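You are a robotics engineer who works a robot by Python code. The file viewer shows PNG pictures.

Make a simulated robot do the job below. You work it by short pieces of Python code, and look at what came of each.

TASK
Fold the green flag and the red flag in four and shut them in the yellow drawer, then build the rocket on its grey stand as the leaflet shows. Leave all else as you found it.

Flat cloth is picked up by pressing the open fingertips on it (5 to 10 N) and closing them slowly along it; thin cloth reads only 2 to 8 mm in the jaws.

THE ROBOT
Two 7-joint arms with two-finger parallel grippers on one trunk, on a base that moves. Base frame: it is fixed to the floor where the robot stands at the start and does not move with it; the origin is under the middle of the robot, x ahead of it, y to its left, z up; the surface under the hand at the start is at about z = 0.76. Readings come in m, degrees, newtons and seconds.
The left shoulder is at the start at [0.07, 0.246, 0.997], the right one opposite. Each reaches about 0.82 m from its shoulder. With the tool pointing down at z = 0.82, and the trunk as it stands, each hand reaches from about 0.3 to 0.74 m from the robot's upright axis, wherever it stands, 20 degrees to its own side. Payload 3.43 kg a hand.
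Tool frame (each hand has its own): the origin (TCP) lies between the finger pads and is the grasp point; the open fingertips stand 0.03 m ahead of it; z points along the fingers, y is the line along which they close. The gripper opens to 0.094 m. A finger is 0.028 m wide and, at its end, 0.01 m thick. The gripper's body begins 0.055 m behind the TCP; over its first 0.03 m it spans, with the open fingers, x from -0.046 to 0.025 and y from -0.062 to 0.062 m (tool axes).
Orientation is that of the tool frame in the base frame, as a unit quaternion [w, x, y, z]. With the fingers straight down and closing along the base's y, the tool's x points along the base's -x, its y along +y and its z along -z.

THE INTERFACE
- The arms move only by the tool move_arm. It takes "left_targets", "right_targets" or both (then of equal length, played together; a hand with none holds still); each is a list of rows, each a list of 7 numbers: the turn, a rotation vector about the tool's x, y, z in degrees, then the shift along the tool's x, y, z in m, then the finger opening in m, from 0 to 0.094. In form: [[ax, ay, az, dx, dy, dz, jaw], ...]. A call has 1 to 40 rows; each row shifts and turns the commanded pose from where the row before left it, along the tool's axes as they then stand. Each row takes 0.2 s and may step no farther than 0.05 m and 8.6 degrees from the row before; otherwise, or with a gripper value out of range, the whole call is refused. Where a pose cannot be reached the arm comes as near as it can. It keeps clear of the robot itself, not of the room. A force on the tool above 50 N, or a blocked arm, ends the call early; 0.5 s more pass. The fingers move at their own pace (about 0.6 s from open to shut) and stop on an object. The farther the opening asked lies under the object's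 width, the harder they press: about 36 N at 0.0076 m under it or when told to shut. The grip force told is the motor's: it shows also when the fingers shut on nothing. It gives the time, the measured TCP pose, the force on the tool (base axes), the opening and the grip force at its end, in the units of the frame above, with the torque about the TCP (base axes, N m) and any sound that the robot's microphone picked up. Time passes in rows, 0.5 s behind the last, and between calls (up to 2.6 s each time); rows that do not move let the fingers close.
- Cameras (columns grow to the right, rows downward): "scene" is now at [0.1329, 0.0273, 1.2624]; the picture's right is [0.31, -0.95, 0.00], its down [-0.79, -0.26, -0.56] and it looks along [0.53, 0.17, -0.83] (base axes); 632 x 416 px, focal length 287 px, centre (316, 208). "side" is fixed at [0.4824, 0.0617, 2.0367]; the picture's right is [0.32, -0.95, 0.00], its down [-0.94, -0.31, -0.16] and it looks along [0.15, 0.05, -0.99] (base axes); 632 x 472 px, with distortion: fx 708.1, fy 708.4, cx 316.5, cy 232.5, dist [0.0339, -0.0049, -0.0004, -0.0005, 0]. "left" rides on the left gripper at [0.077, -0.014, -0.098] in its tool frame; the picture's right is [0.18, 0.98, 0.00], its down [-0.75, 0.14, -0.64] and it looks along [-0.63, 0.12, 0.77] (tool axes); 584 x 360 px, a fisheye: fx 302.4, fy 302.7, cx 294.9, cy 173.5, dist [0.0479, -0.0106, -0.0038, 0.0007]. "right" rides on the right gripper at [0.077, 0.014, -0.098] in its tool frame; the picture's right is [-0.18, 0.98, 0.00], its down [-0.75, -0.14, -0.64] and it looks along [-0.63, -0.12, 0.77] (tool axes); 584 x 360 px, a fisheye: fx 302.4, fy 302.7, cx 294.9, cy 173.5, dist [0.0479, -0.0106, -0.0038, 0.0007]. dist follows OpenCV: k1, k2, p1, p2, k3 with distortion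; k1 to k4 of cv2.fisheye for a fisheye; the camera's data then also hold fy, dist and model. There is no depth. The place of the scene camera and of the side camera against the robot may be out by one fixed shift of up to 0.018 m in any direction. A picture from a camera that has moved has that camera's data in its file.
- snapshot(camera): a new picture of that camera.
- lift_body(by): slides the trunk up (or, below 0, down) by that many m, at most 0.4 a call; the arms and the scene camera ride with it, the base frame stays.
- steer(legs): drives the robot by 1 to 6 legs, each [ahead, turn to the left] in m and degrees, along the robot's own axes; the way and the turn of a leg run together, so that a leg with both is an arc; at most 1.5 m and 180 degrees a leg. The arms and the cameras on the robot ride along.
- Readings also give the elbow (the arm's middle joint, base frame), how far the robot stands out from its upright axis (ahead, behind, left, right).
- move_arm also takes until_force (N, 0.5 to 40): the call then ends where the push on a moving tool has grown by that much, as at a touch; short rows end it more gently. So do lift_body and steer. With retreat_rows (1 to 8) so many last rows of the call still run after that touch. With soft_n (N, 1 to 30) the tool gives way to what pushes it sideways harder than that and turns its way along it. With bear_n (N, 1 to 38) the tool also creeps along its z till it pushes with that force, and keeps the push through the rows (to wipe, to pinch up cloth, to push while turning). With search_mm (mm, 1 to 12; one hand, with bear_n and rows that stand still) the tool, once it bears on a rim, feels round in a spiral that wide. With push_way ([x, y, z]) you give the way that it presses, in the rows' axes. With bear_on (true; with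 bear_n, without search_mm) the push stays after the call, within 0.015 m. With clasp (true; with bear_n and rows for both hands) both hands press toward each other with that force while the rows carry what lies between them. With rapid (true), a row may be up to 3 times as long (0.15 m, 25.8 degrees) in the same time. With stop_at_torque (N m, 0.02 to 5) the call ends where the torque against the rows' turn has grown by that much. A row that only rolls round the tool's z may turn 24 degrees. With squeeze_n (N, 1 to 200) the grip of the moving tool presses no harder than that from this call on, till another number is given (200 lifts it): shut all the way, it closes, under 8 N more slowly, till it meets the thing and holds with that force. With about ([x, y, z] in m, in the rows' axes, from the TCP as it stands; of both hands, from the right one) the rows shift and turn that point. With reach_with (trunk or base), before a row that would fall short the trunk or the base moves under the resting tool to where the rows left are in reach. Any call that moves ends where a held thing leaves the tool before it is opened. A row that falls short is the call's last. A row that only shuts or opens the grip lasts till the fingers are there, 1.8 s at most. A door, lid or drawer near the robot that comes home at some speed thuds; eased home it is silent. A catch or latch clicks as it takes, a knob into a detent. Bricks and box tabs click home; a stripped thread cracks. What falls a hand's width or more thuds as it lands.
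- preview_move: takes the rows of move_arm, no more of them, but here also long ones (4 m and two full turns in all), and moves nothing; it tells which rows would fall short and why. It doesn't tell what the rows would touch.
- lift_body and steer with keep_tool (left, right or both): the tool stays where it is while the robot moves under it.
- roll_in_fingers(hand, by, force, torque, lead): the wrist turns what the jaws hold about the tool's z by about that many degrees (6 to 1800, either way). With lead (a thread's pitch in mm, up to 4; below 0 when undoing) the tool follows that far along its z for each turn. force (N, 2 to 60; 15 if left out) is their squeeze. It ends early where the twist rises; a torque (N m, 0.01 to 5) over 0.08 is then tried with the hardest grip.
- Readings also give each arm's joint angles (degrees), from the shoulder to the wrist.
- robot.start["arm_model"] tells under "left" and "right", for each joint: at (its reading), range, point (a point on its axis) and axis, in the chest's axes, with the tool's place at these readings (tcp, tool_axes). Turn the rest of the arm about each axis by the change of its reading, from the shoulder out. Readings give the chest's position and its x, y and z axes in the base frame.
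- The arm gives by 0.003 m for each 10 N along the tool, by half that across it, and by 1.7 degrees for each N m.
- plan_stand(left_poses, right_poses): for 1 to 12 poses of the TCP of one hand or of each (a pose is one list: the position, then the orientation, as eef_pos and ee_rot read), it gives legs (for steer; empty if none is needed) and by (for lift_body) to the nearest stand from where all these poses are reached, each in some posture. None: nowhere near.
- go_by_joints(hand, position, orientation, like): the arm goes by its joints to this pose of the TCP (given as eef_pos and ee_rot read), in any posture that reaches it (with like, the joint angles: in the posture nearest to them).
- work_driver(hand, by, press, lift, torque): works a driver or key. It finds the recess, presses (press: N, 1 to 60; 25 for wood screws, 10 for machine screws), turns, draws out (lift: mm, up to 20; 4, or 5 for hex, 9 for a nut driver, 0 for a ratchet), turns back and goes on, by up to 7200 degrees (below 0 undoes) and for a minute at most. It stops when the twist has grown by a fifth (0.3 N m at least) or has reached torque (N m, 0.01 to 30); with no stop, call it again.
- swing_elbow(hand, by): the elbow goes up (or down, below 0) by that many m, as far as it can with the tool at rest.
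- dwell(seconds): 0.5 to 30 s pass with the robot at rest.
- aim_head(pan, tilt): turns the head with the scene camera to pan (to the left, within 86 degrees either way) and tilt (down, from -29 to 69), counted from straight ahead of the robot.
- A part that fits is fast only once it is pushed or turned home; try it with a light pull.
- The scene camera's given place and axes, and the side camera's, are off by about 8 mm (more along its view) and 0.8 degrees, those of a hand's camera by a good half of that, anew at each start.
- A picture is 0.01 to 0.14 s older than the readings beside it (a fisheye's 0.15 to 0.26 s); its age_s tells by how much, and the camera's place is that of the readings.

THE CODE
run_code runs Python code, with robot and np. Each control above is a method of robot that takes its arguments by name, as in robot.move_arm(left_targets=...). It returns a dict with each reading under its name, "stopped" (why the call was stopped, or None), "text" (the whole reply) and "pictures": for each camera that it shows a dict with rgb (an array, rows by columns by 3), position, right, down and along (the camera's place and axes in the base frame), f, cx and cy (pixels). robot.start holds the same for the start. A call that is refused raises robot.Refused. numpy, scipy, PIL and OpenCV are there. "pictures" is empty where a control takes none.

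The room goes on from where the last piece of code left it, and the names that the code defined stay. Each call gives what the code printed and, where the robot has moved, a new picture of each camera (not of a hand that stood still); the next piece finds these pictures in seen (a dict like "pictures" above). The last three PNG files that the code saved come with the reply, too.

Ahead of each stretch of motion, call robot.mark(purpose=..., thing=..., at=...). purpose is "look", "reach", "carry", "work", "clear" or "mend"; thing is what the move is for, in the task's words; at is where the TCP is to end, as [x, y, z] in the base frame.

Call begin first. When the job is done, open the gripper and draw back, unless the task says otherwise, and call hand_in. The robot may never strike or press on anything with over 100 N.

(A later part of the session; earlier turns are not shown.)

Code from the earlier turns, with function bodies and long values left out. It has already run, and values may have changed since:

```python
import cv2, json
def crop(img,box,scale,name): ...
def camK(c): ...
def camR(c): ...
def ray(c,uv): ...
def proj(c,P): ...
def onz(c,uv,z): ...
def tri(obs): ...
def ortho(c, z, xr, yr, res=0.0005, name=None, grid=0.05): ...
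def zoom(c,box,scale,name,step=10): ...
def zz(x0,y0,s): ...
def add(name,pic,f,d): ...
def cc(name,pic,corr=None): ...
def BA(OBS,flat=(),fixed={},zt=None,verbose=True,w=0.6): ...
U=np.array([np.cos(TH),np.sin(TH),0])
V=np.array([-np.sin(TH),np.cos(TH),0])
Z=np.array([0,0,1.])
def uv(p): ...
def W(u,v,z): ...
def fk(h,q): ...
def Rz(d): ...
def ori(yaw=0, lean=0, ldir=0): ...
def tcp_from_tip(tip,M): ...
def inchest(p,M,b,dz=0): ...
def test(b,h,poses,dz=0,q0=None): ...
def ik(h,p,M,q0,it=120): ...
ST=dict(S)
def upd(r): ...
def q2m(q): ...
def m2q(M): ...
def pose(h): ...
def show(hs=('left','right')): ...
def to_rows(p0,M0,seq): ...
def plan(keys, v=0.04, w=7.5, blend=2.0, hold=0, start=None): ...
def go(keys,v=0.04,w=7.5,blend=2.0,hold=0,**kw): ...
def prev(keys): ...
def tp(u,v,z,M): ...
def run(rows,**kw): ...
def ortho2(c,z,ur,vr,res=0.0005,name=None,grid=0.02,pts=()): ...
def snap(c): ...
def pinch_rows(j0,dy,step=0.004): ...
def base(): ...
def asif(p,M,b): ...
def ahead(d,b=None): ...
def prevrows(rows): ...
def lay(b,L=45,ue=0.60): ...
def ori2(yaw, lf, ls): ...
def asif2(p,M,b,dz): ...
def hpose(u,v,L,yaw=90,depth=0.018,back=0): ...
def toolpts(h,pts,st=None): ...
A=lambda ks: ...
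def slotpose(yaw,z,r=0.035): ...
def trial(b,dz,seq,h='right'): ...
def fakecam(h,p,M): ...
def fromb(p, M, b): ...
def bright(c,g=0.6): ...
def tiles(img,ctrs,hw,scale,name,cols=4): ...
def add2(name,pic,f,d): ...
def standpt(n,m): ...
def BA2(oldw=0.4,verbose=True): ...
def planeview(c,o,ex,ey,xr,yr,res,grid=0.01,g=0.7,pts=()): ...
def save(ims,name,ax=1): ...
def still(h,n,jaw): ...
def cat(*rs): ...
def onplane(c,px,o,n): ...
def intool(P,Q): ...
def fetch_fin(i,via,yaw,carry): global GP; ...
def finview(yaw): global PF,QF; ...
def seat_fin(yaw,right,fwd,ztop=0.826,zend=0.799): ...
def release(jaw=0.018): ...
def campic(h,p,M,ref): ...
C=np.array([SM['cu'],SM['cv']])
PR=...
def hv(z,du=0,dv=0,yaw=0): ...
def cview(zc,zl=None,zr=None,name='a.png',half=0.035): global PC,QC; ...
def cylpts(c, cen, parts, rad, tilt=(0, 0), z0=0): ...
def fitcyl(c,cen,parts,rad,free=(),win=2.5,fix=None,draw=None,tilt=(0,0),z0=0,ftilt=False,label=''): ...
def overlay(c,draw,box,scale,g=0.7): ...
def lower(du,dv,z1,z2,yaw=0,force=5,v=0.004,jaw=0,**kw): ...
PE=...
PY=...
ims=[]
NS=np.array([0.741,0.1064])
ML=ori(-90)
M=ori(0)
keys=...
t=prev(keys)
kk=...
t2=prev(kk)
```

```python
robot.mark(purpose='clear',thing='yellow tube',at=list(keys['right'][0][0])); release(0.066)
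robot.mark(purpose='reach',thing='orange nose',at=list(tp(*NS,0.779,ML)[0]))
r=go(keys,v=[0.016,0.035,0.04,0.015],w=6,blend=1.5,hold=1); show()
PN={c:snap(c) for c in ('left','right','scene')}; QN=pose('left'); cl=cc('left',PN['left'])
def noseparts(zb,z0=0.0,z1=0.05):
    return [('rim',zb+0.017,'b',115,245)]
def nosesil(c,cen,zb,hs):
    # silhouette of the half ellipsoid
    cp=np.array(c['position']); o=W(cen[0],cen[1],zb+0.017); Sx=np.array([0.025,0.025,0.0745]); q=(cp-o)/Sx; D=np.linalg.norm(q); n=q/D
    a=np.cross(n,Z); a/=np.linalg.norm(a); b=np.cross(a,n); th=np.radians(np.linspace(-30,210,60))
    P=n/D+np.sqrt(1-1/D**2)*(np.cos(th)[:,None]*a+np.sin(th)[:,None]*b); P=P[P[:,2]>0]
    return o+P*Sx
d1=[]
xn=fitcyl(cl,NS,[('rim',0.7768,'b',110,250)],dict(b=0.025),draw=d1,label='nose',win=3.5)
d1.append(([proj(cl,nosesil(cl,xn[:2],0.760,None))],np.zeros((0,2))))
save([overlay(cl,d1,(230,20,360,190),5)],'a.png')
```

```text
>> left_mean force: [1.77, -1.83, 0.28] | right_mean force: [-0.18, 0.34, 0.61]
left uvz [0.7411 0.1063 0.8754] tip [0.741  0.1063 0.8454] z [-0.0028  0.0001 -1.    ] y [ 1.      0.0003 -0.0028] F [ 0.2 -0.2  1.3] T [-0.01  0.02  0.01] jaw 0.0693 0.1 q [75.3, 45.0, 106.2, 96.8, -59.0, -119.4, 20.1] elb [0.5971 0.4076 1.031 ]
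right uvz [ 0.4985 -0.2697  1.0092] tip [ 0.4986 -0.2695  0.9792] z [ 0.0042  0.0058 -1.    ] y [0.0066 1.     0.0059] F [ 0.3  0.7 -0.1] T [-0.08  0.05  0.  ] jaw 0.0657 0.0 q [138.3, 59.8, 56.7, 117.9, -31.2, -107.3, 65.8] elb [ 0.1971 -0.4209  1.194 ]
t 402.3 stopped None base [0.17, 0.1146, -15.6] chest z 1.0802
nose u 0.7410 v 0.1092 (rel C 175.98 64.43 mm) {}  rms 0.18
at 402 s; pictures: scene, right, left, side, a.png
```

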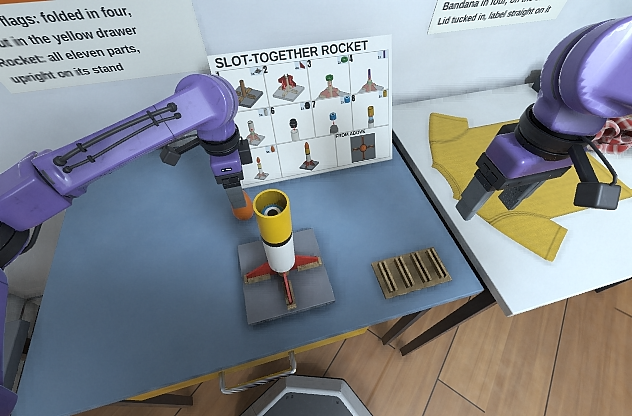

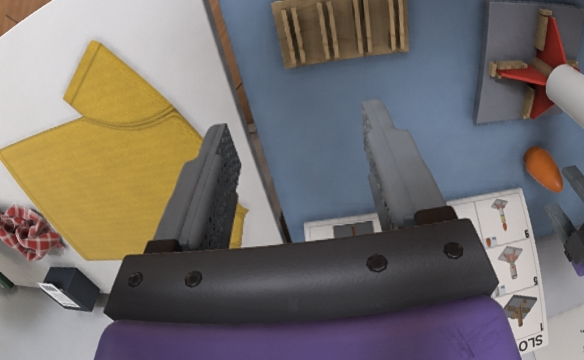

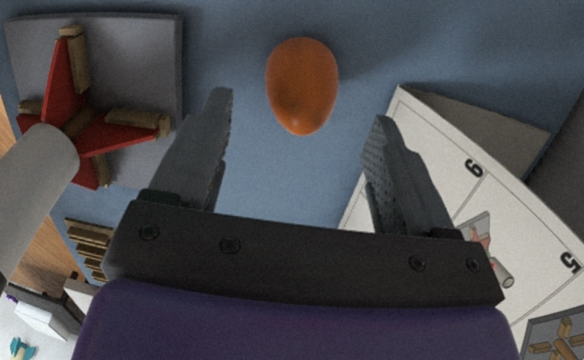

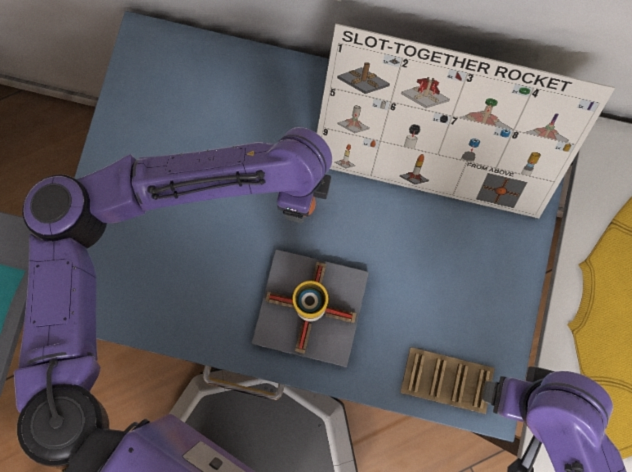

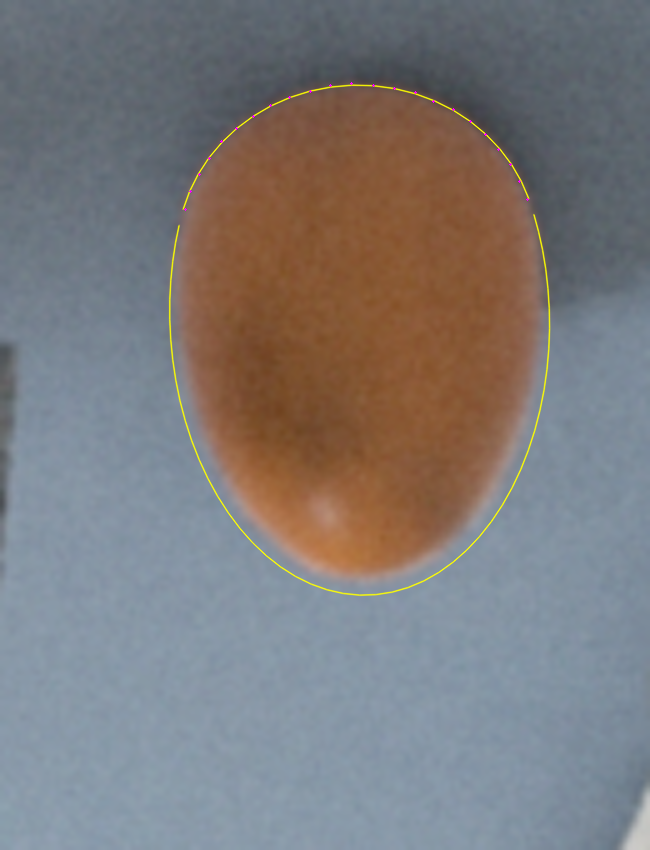

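```python
NS=np.array([0.741,0.108])
r=go({'left':[(*tp(*NS,0.779,ML),0.066)]},v=0.016,blend=1.5,hold=1); show(['left'])
r=run(still('left',1,0.0),squeeze_n=25); show(['left']); GP=pose('left'); PG=snap('left')
if 0.043<ST['left_opening']<0.053:
    robot.mark(purpose='carry',thing='orange nose',at=list(hv(1.016,yaw=-90)[0]))
    r=go({'left':[(*tp(0.733,0.106,0.88,ML),0),(*tp(0.655,0.08,1.052,ML),0),(*hv(1.06,0.003,0.002,-90),0),(*hv(1.042,-0.0015,0.0,-90),0)]},v=[0.03,0.045,0.03,0.012],blend=1.5,hold=1); show(['left'])
    PM={c:snap(c) for c in ('left','scene','side')}; QM=pose('left'); cl=cc('left',PM['left']); cs=cc('scene',PM['scene'])
    save([planeview(cl,W(C[0],C[1],1.0135),-U,-V,(-0.035,0.035),(-0.05,0.035),0.00012,grid=0.005,g=0.5),planeview(cs,W(C[0],C[1],0),-V,Z,(-0.04,0.04),(0.96,1.09),0.00018,grid=0.005,g=0.7)],'a.png')
```

```text
left uvz [0.7413 0.1084 0.8087] tip [0.7412 0.1084 0.7787] z [-0.0028  0.0001 -1.    ] y [ 1.      0.0003 -0.0028] F [ 0.1 -0.   1.2] T [-0.04  0.01  0.02] jaw 0.0663 0.0 q [67.5, 44.5, 105.6, 95.1, -69.7, -110.8, 14.0] elb [0.5901 0.4081 1.002 ]
t 404.0 stopped None base [0.17, 0.1146, -15.6] chest z 1.0808
  >> left_mean force: [0.21, -0.06, 1.34] | right_mean force: [0.0, 0.58, -0.1]
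left uvz [0.7411 0.1079 0.8083] tip [0.7412 0.1078 0.7783] z [ 0.0014 -0.0015 -1.    ] y [1.     0.0003 0.0014] F [ 0.1 -0.1  1.7] T [-0.04  0.01  0.02] jaw 0.048 23.1 q [67.5, 44.5, 105.5, 95.3, -70.1, -110.5, 14.0] elb [0.5901 0.4081 1.002 ]
t 404.9 stopped None base [0.17, 0.1146, -15.6] chest z 1.0808
left uvz [0.5629 0.0444 1.0722] tip [0.5629 0.0443 1.0422] z [-0.0001 -0.0028 -1.    ] y [ 1.      0.0003 -0.0001] F [ 1.  -0.1  0.7] T [-0.01  0.13  0.02] jaw 0.048 24.0 q [110.9, 36.1, 99.6, 112.9, -19.2, -128.7, 57.1] elb [0.5971 0.3675 1.176 ]
t 408.3 stopped None base [0.17, 0.1146, -15.6] chest z 1.0813
at 408 s; pictures: scene, left, side, a.png
```

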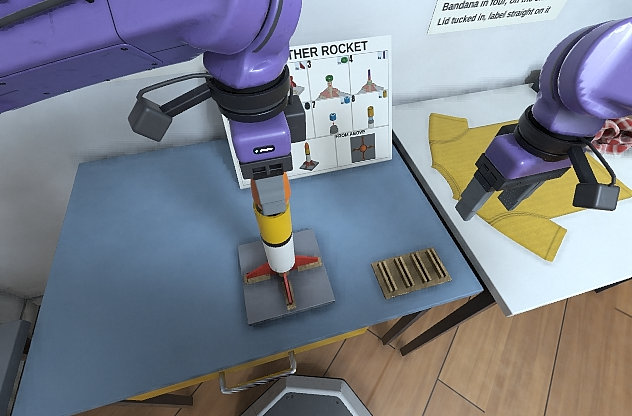

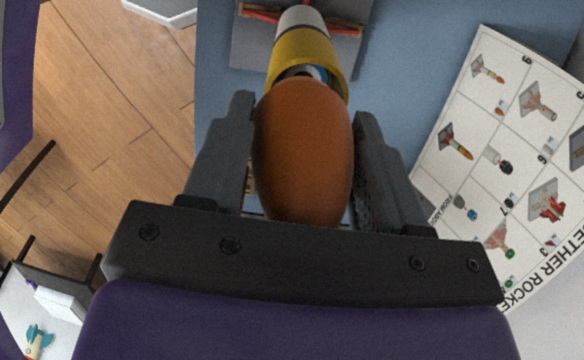

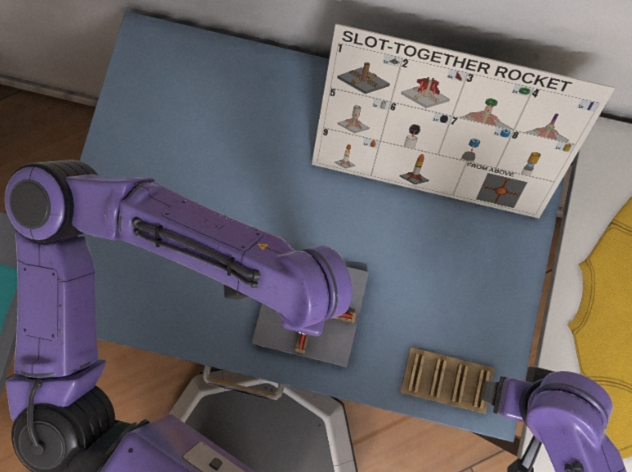

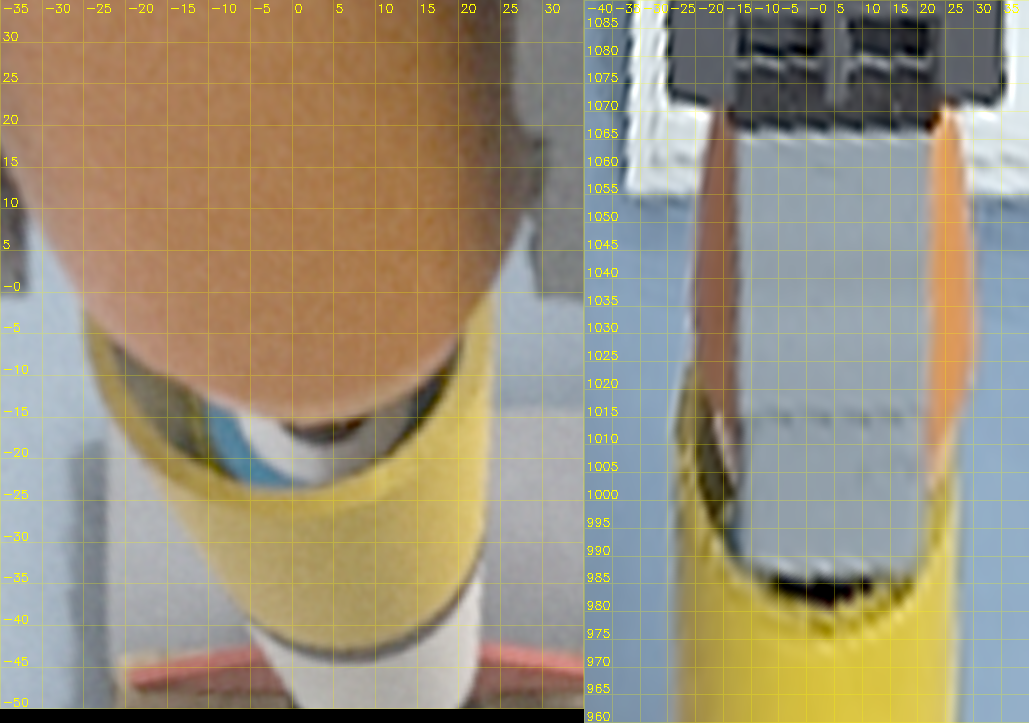

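```python
d1=[];d2=[]
zs=1.0422-(0.7783-0.7768)
fitcyl(cl,C,[('rim',zs,'b',115,245)],dict(b=0.025),draw=d1,label='nose L',win=4)
fitcyl(cl,C+[-0.0015,0.002],[('rim',1.0135,'i',110,250),('sil',0.95,1.005,'o',1),('sil',0.95,1.005,'o',-1)],dict(o=0.0249,i=0.0215),draw=d1,label='yellow L',win=3.5)
fitcyl(cs,C-[0,0.005],[('sil',zs,zs+0.012,'b',1),('sil',zs,zs+0.012,'b',-1)],dict(b=0.0248),free=('b',),fix='u',draw=d2,label='nose S')
fitcyl(cs,C-[0,0.002],[('sil',0.96,1.008,'o',1),('sil',0.96,1.008,'o',-1)],dict(o=0.025),free=('o',),fix='u',draw=d2,label='yellow S')
save([overlay(cl,d1,(245,0,365,140),6,0.5),overlay(cs,d2,(240,160,310,260),8)],'a.png')
```

```text
nose L u 0.5629 v 0.0445 (rel C -2.15 -0.21 mm) {}  rms 0.51
yellow L u 0.5653 v 0.0467 (rel C 0.27 1.93 mm) {}  rms 0.39
nose S u 0.5650 v 0.0398 (rel C -0.00 -4.89 mm) {'b': np.float64(24.85)}  rms 0.24
yellow S u 0.5650 v 0.0432 (rel C 0.00 -1.52 mm) {'o': np.float64(25.03)}  rms 0.23
at 408 s; pictures: a.png
```

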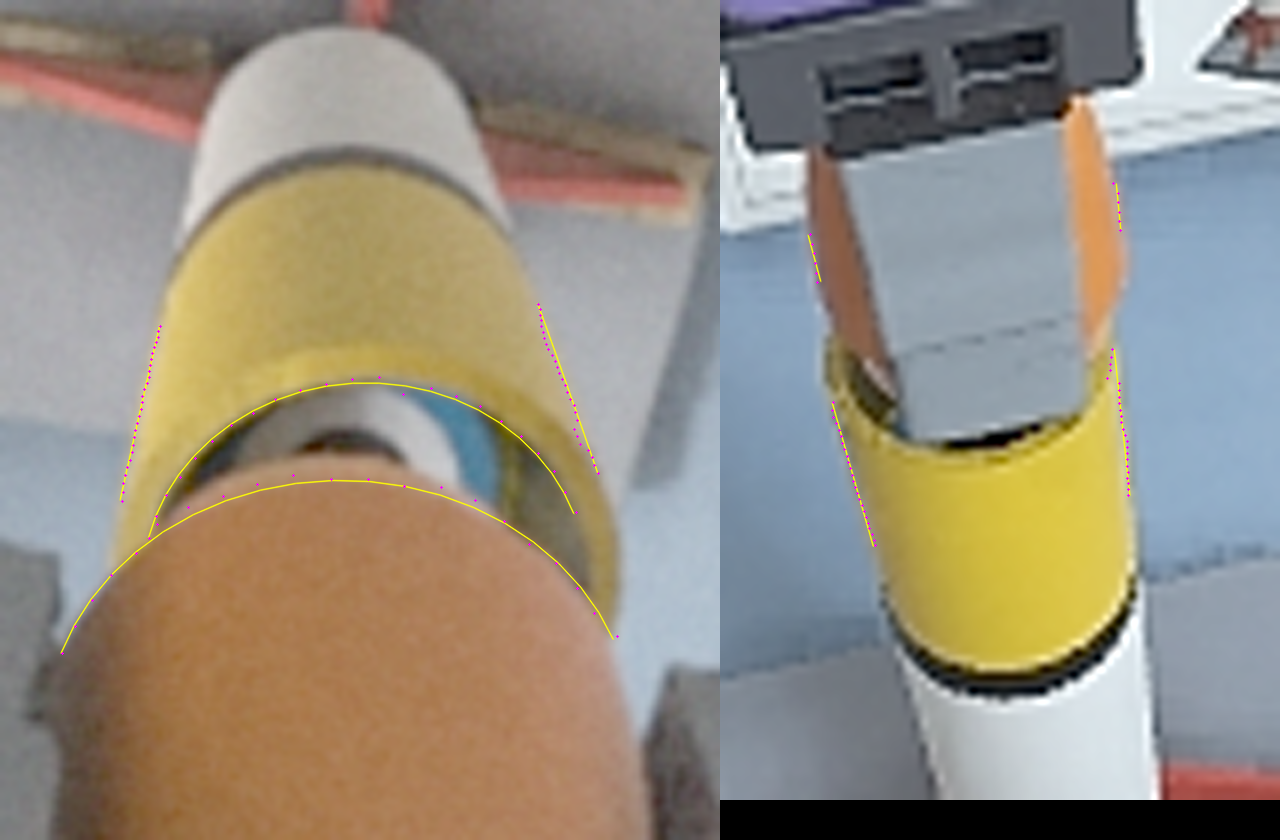

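```python
r=go({'left':[(*hv(1.037,0.0003,0.0025,-90),0),(*hv(1.009,0.0003,0.0025,-90),0)]},v=[0.003,0.003],blend=0.6,until_force=5)
show(['left'])
PM={c:snap(c) for c in ('left','scene','side')}; QM=pose('left'); cl=cc('left',PM['left']); cs=cc('scene',PM['scene'])
save([planeview(cl,W(C[0],C[1],1.0135),-U,-V,(-0.035,0.035),(-0.05,0.035),0.00012,grid=0.005,g=0.5),planeview(cs,W(C[0],C[1],0),-V,Z,(-0.04,0.04),(0.94,1.07),0.00018,grid=0.005,g=0.7)],'a.png')
```

```text
>> stopped in row 13 (left hand): the force on the tool changed by as much as was asked; the commanded pose now lies on the row's line, as far along as the tool got
STOPPED stopped in row 13 (left hand): the force on the tool changed by as much as was asked; the commanded pose now lies on the row's line, as far along as the tool got
left uvz [0.5659 0.0469 1.0452] tip [0.5661 0.047  1.0152] z [ 0.0058  0.0026 -1.    ] y [1.     0.0003 0.0058] F [-0.1 -0.8  3.3] T [ 0.08 -0.07 -0.01] jaw 0.048 23.8 q [108.1, 37.3, 98.3, 115.5, -24.1, -126.0, 55.5] elb [0.6005 0.3722 1.162 ]
t 411.4 stopped stopped in row 13 (left hand): the force on the tool changed by as much as was asked; the commanded pose now lies on the row's line, as far along as the tool got base [0.17, 0.1146, -15.6] chest z 1.0812
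at 411 s; pictures: scene, left, side, a.png
```

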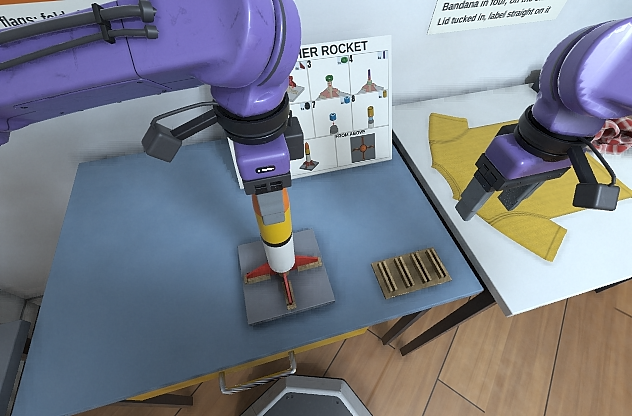

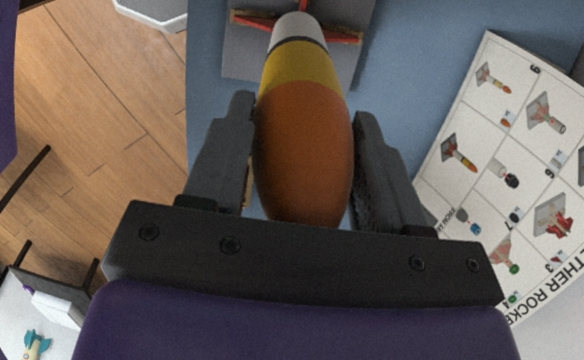

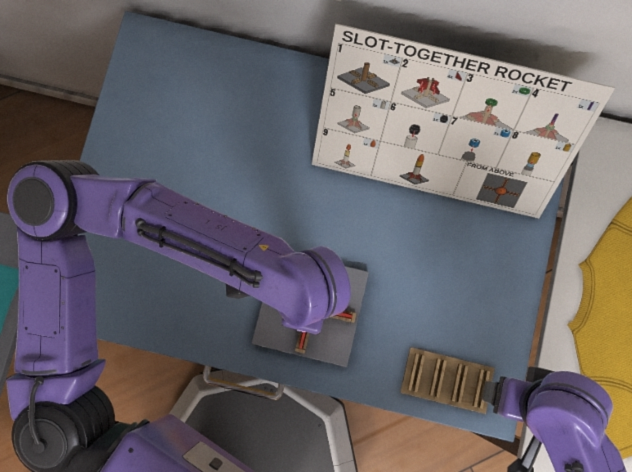

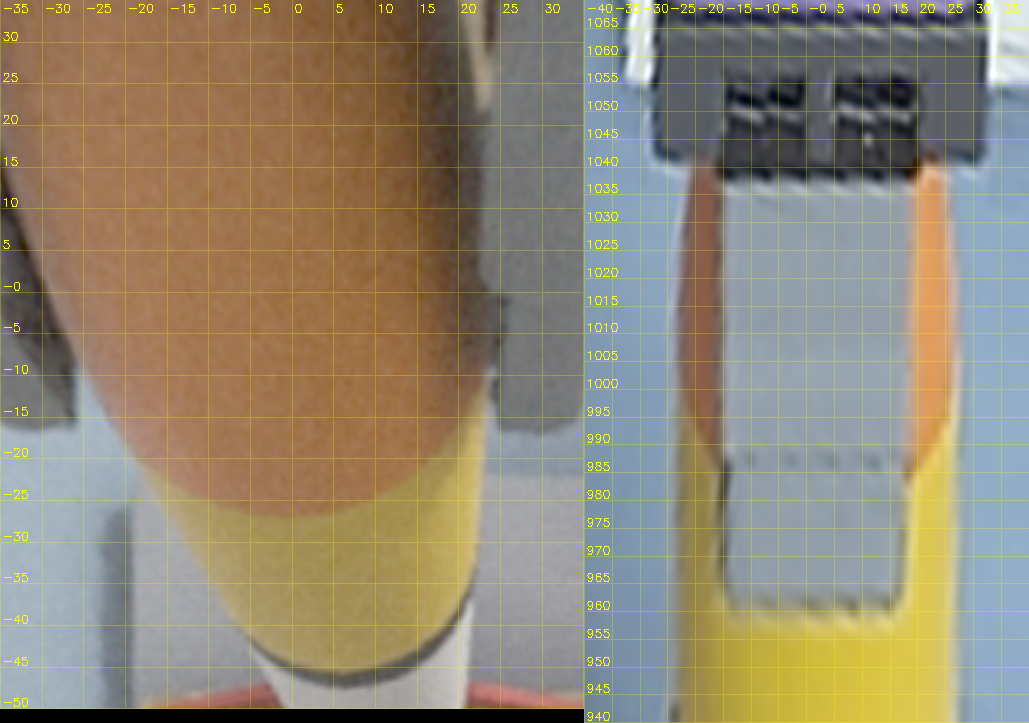

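```python
p,M=pose('left')
keys={'left':[(*tp(0.566,0.05,1.05,ML),0.085),(*tp(0.566,0.13,1.07,ori(-90,8,-90)),0.09),(*tp(0.57,0.26,1.025,ori(-90,45,-90)),0.09)]}
t=prev(keys); print(t)
if 'every row' in t:
    robot.mark(purpose='clear',thing='orange nose',at=list(keys['left'][-1][0]))
    r=run(still('left',1,0.08),squeeze_n=200); show(['left'])
    if ST['left_opening']>0.07:
        r=go(keys,v=[0.016,0.03,0.04],w=7,blend=1.5,hold=1); show()
    PZ={c:snap(c) for c in ('left','scene','side')}; cl=cc('left',PZ['left']); cs=cc('scene',PZ['scene'])
    save([planeview(cl,W(C[0],C[1],0),U,Z,(-0.1,0.1),(0.75,1.11),0.0004,grid=0.02,g=0.6),planeview(cs,W(C[0],C[1],0),-V,Z,(-0.1,0.1),(0.75,1.11),0.0004,grid=0.02,g=0.8)],'a.png')
```

```text
every row is in reach
  >> left_mean force: [0.0, -0.68, 2.29] | right_mean force: [0.03, 0.23, 0.16]
left uvz [0.5648 0.0471 1.045 ] tip [0.565  0.0472 1.015 ] z [ 0.0059  0.0054 -1.    ] y [1.     0.0003 0.0059] F [ 0.1 -0.6  1.3] T [0.06 0.01 0.  ] jaw 0.0801 0.0 q [108.1, 37.3, 98.3, 115.7, -24.1, -125.9, 55.6] elb [0.6005 0.3722 1.163 ]
t 412.0 stopped None base [0.17, 0.1146, -15.6] chest z 1.0813
left uvz [0.5703 0.2812 1.0463] tip [0.5702 0.2599 1.0252] z [-0.0035 -0.7124 -0.7017] y [ 1.     -0.0023 -0.0027] F [ 2.1 -2.9  0.7] T [ 0.26  0.19 -0.25] jaw 0.0885 0.0 q [100.3, 118.8, 103.1, 137.8, -14.9, -92.9, -20.0] elb [0.3125 0.5983 1.068 ]
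right uvz [ 0.4983 -0.2695  1.0091] tip [ 0.4984 -0.2694  0.9791] z [ 0.0042  0.0058 -1.    ] y [0.0066 1.     0.0059] F [-0.4  0.1  0.1] T [-0.01 -0.04  0.  ] jaw 0.0657 0.0 q [138.1, 59.9, 56.7, 118.0, -31.4, -107.2, 65.7] elb [ 0.1971 -0.4209  1.195 ]
t 415.0 stopped None base [0.17, 0.1146, -15.6] chest z 1.0814
at 415 s; pictures: scene, left, side, a.png
```

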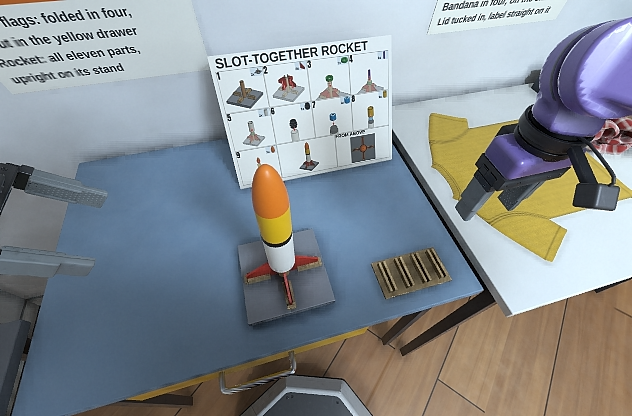

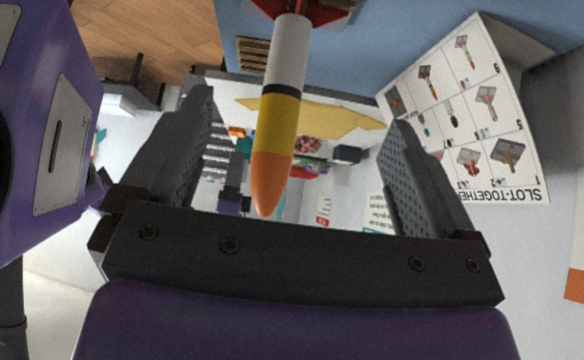

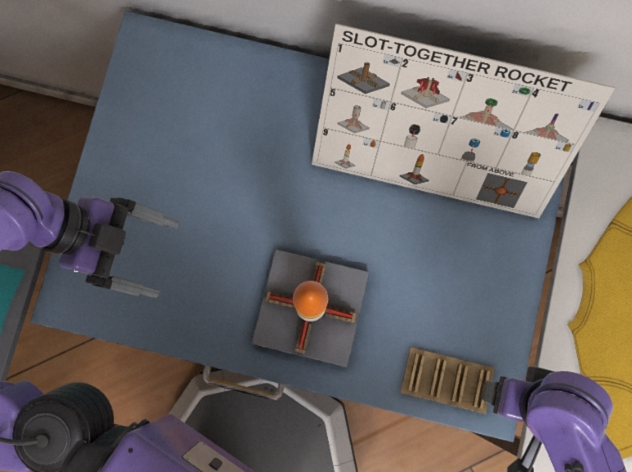

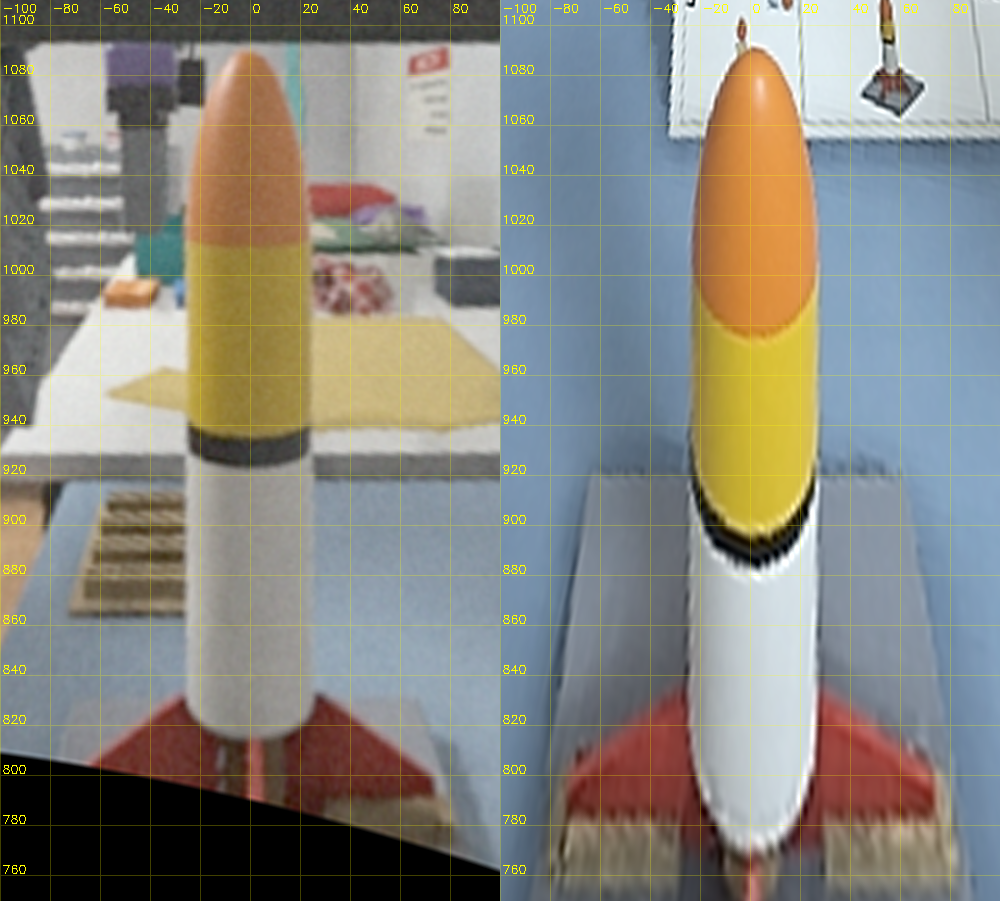

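```python
a=robot.start['pictures']['side']['rgb']; b=snap('side')['rgb']
save([a,b],'a.png'); save([cv2.resize(((a.astype(int)+b)//2).astype(np.uint8),None,fx=2,fy=2,interpolation=cv2.INTER_CUBIC)],'b.png')
```

```text
at 415 s; pictures: a.png, b.png
```

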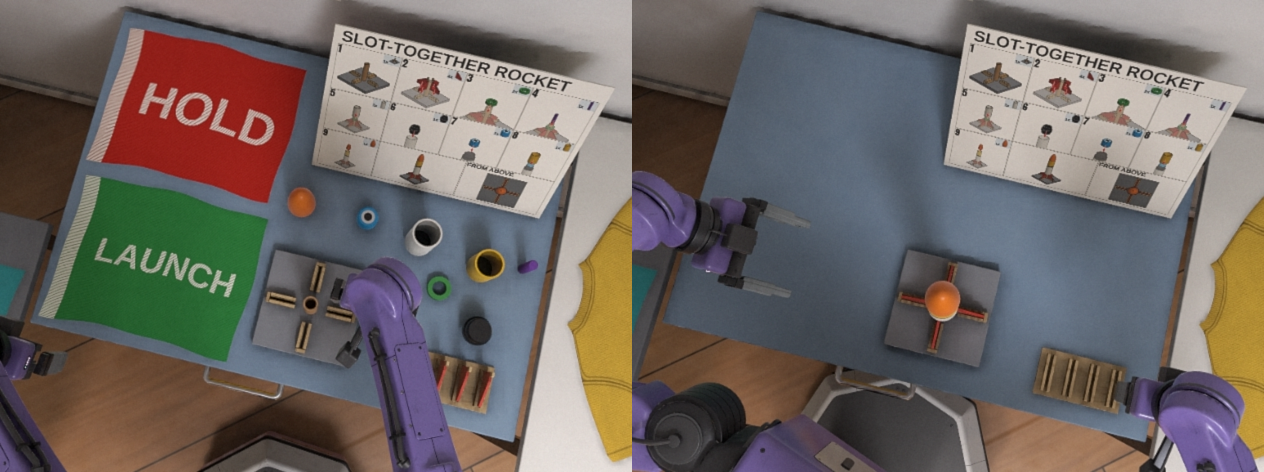

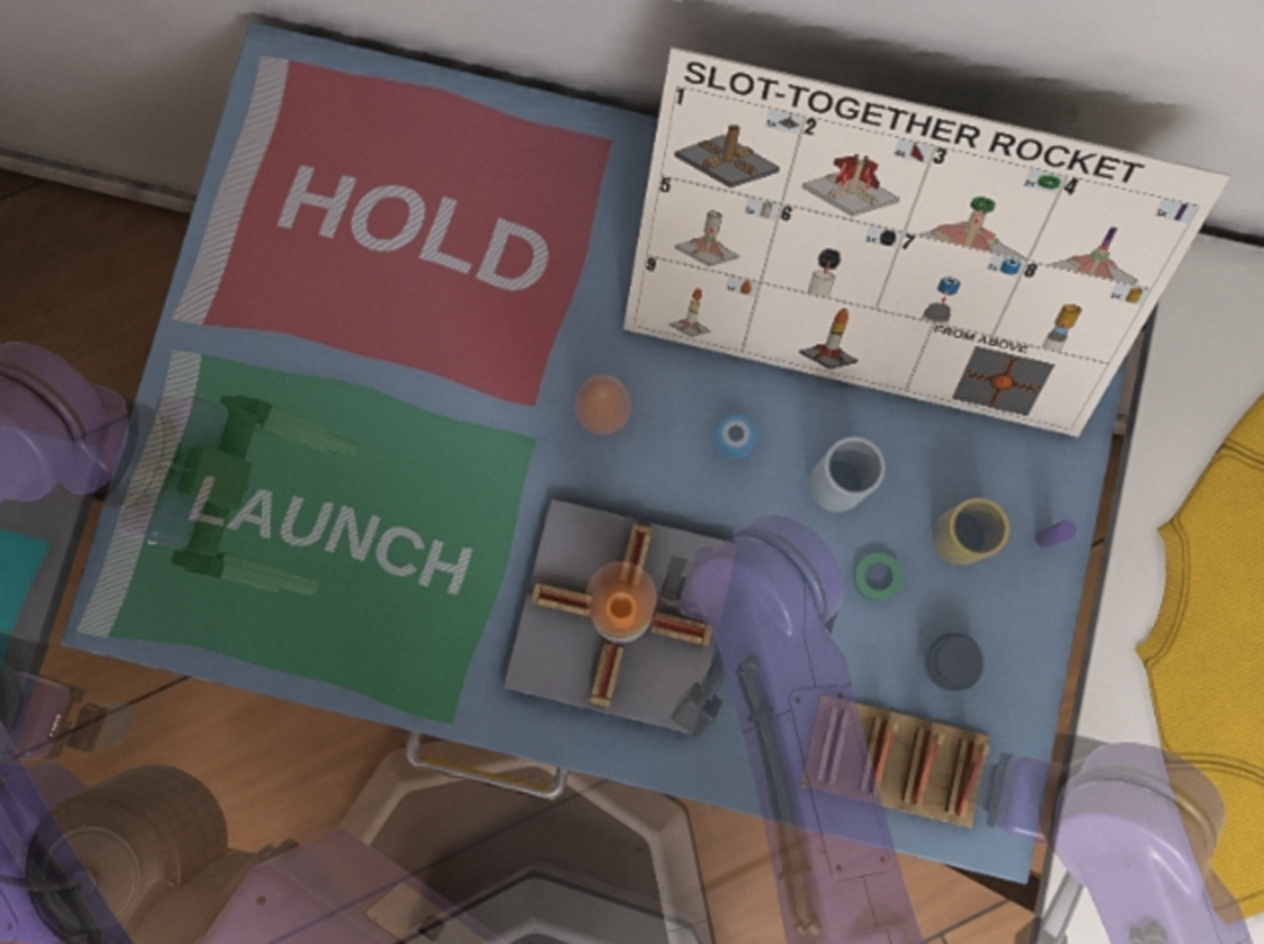

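Request:
hand_in()

```text
Handed in.
```

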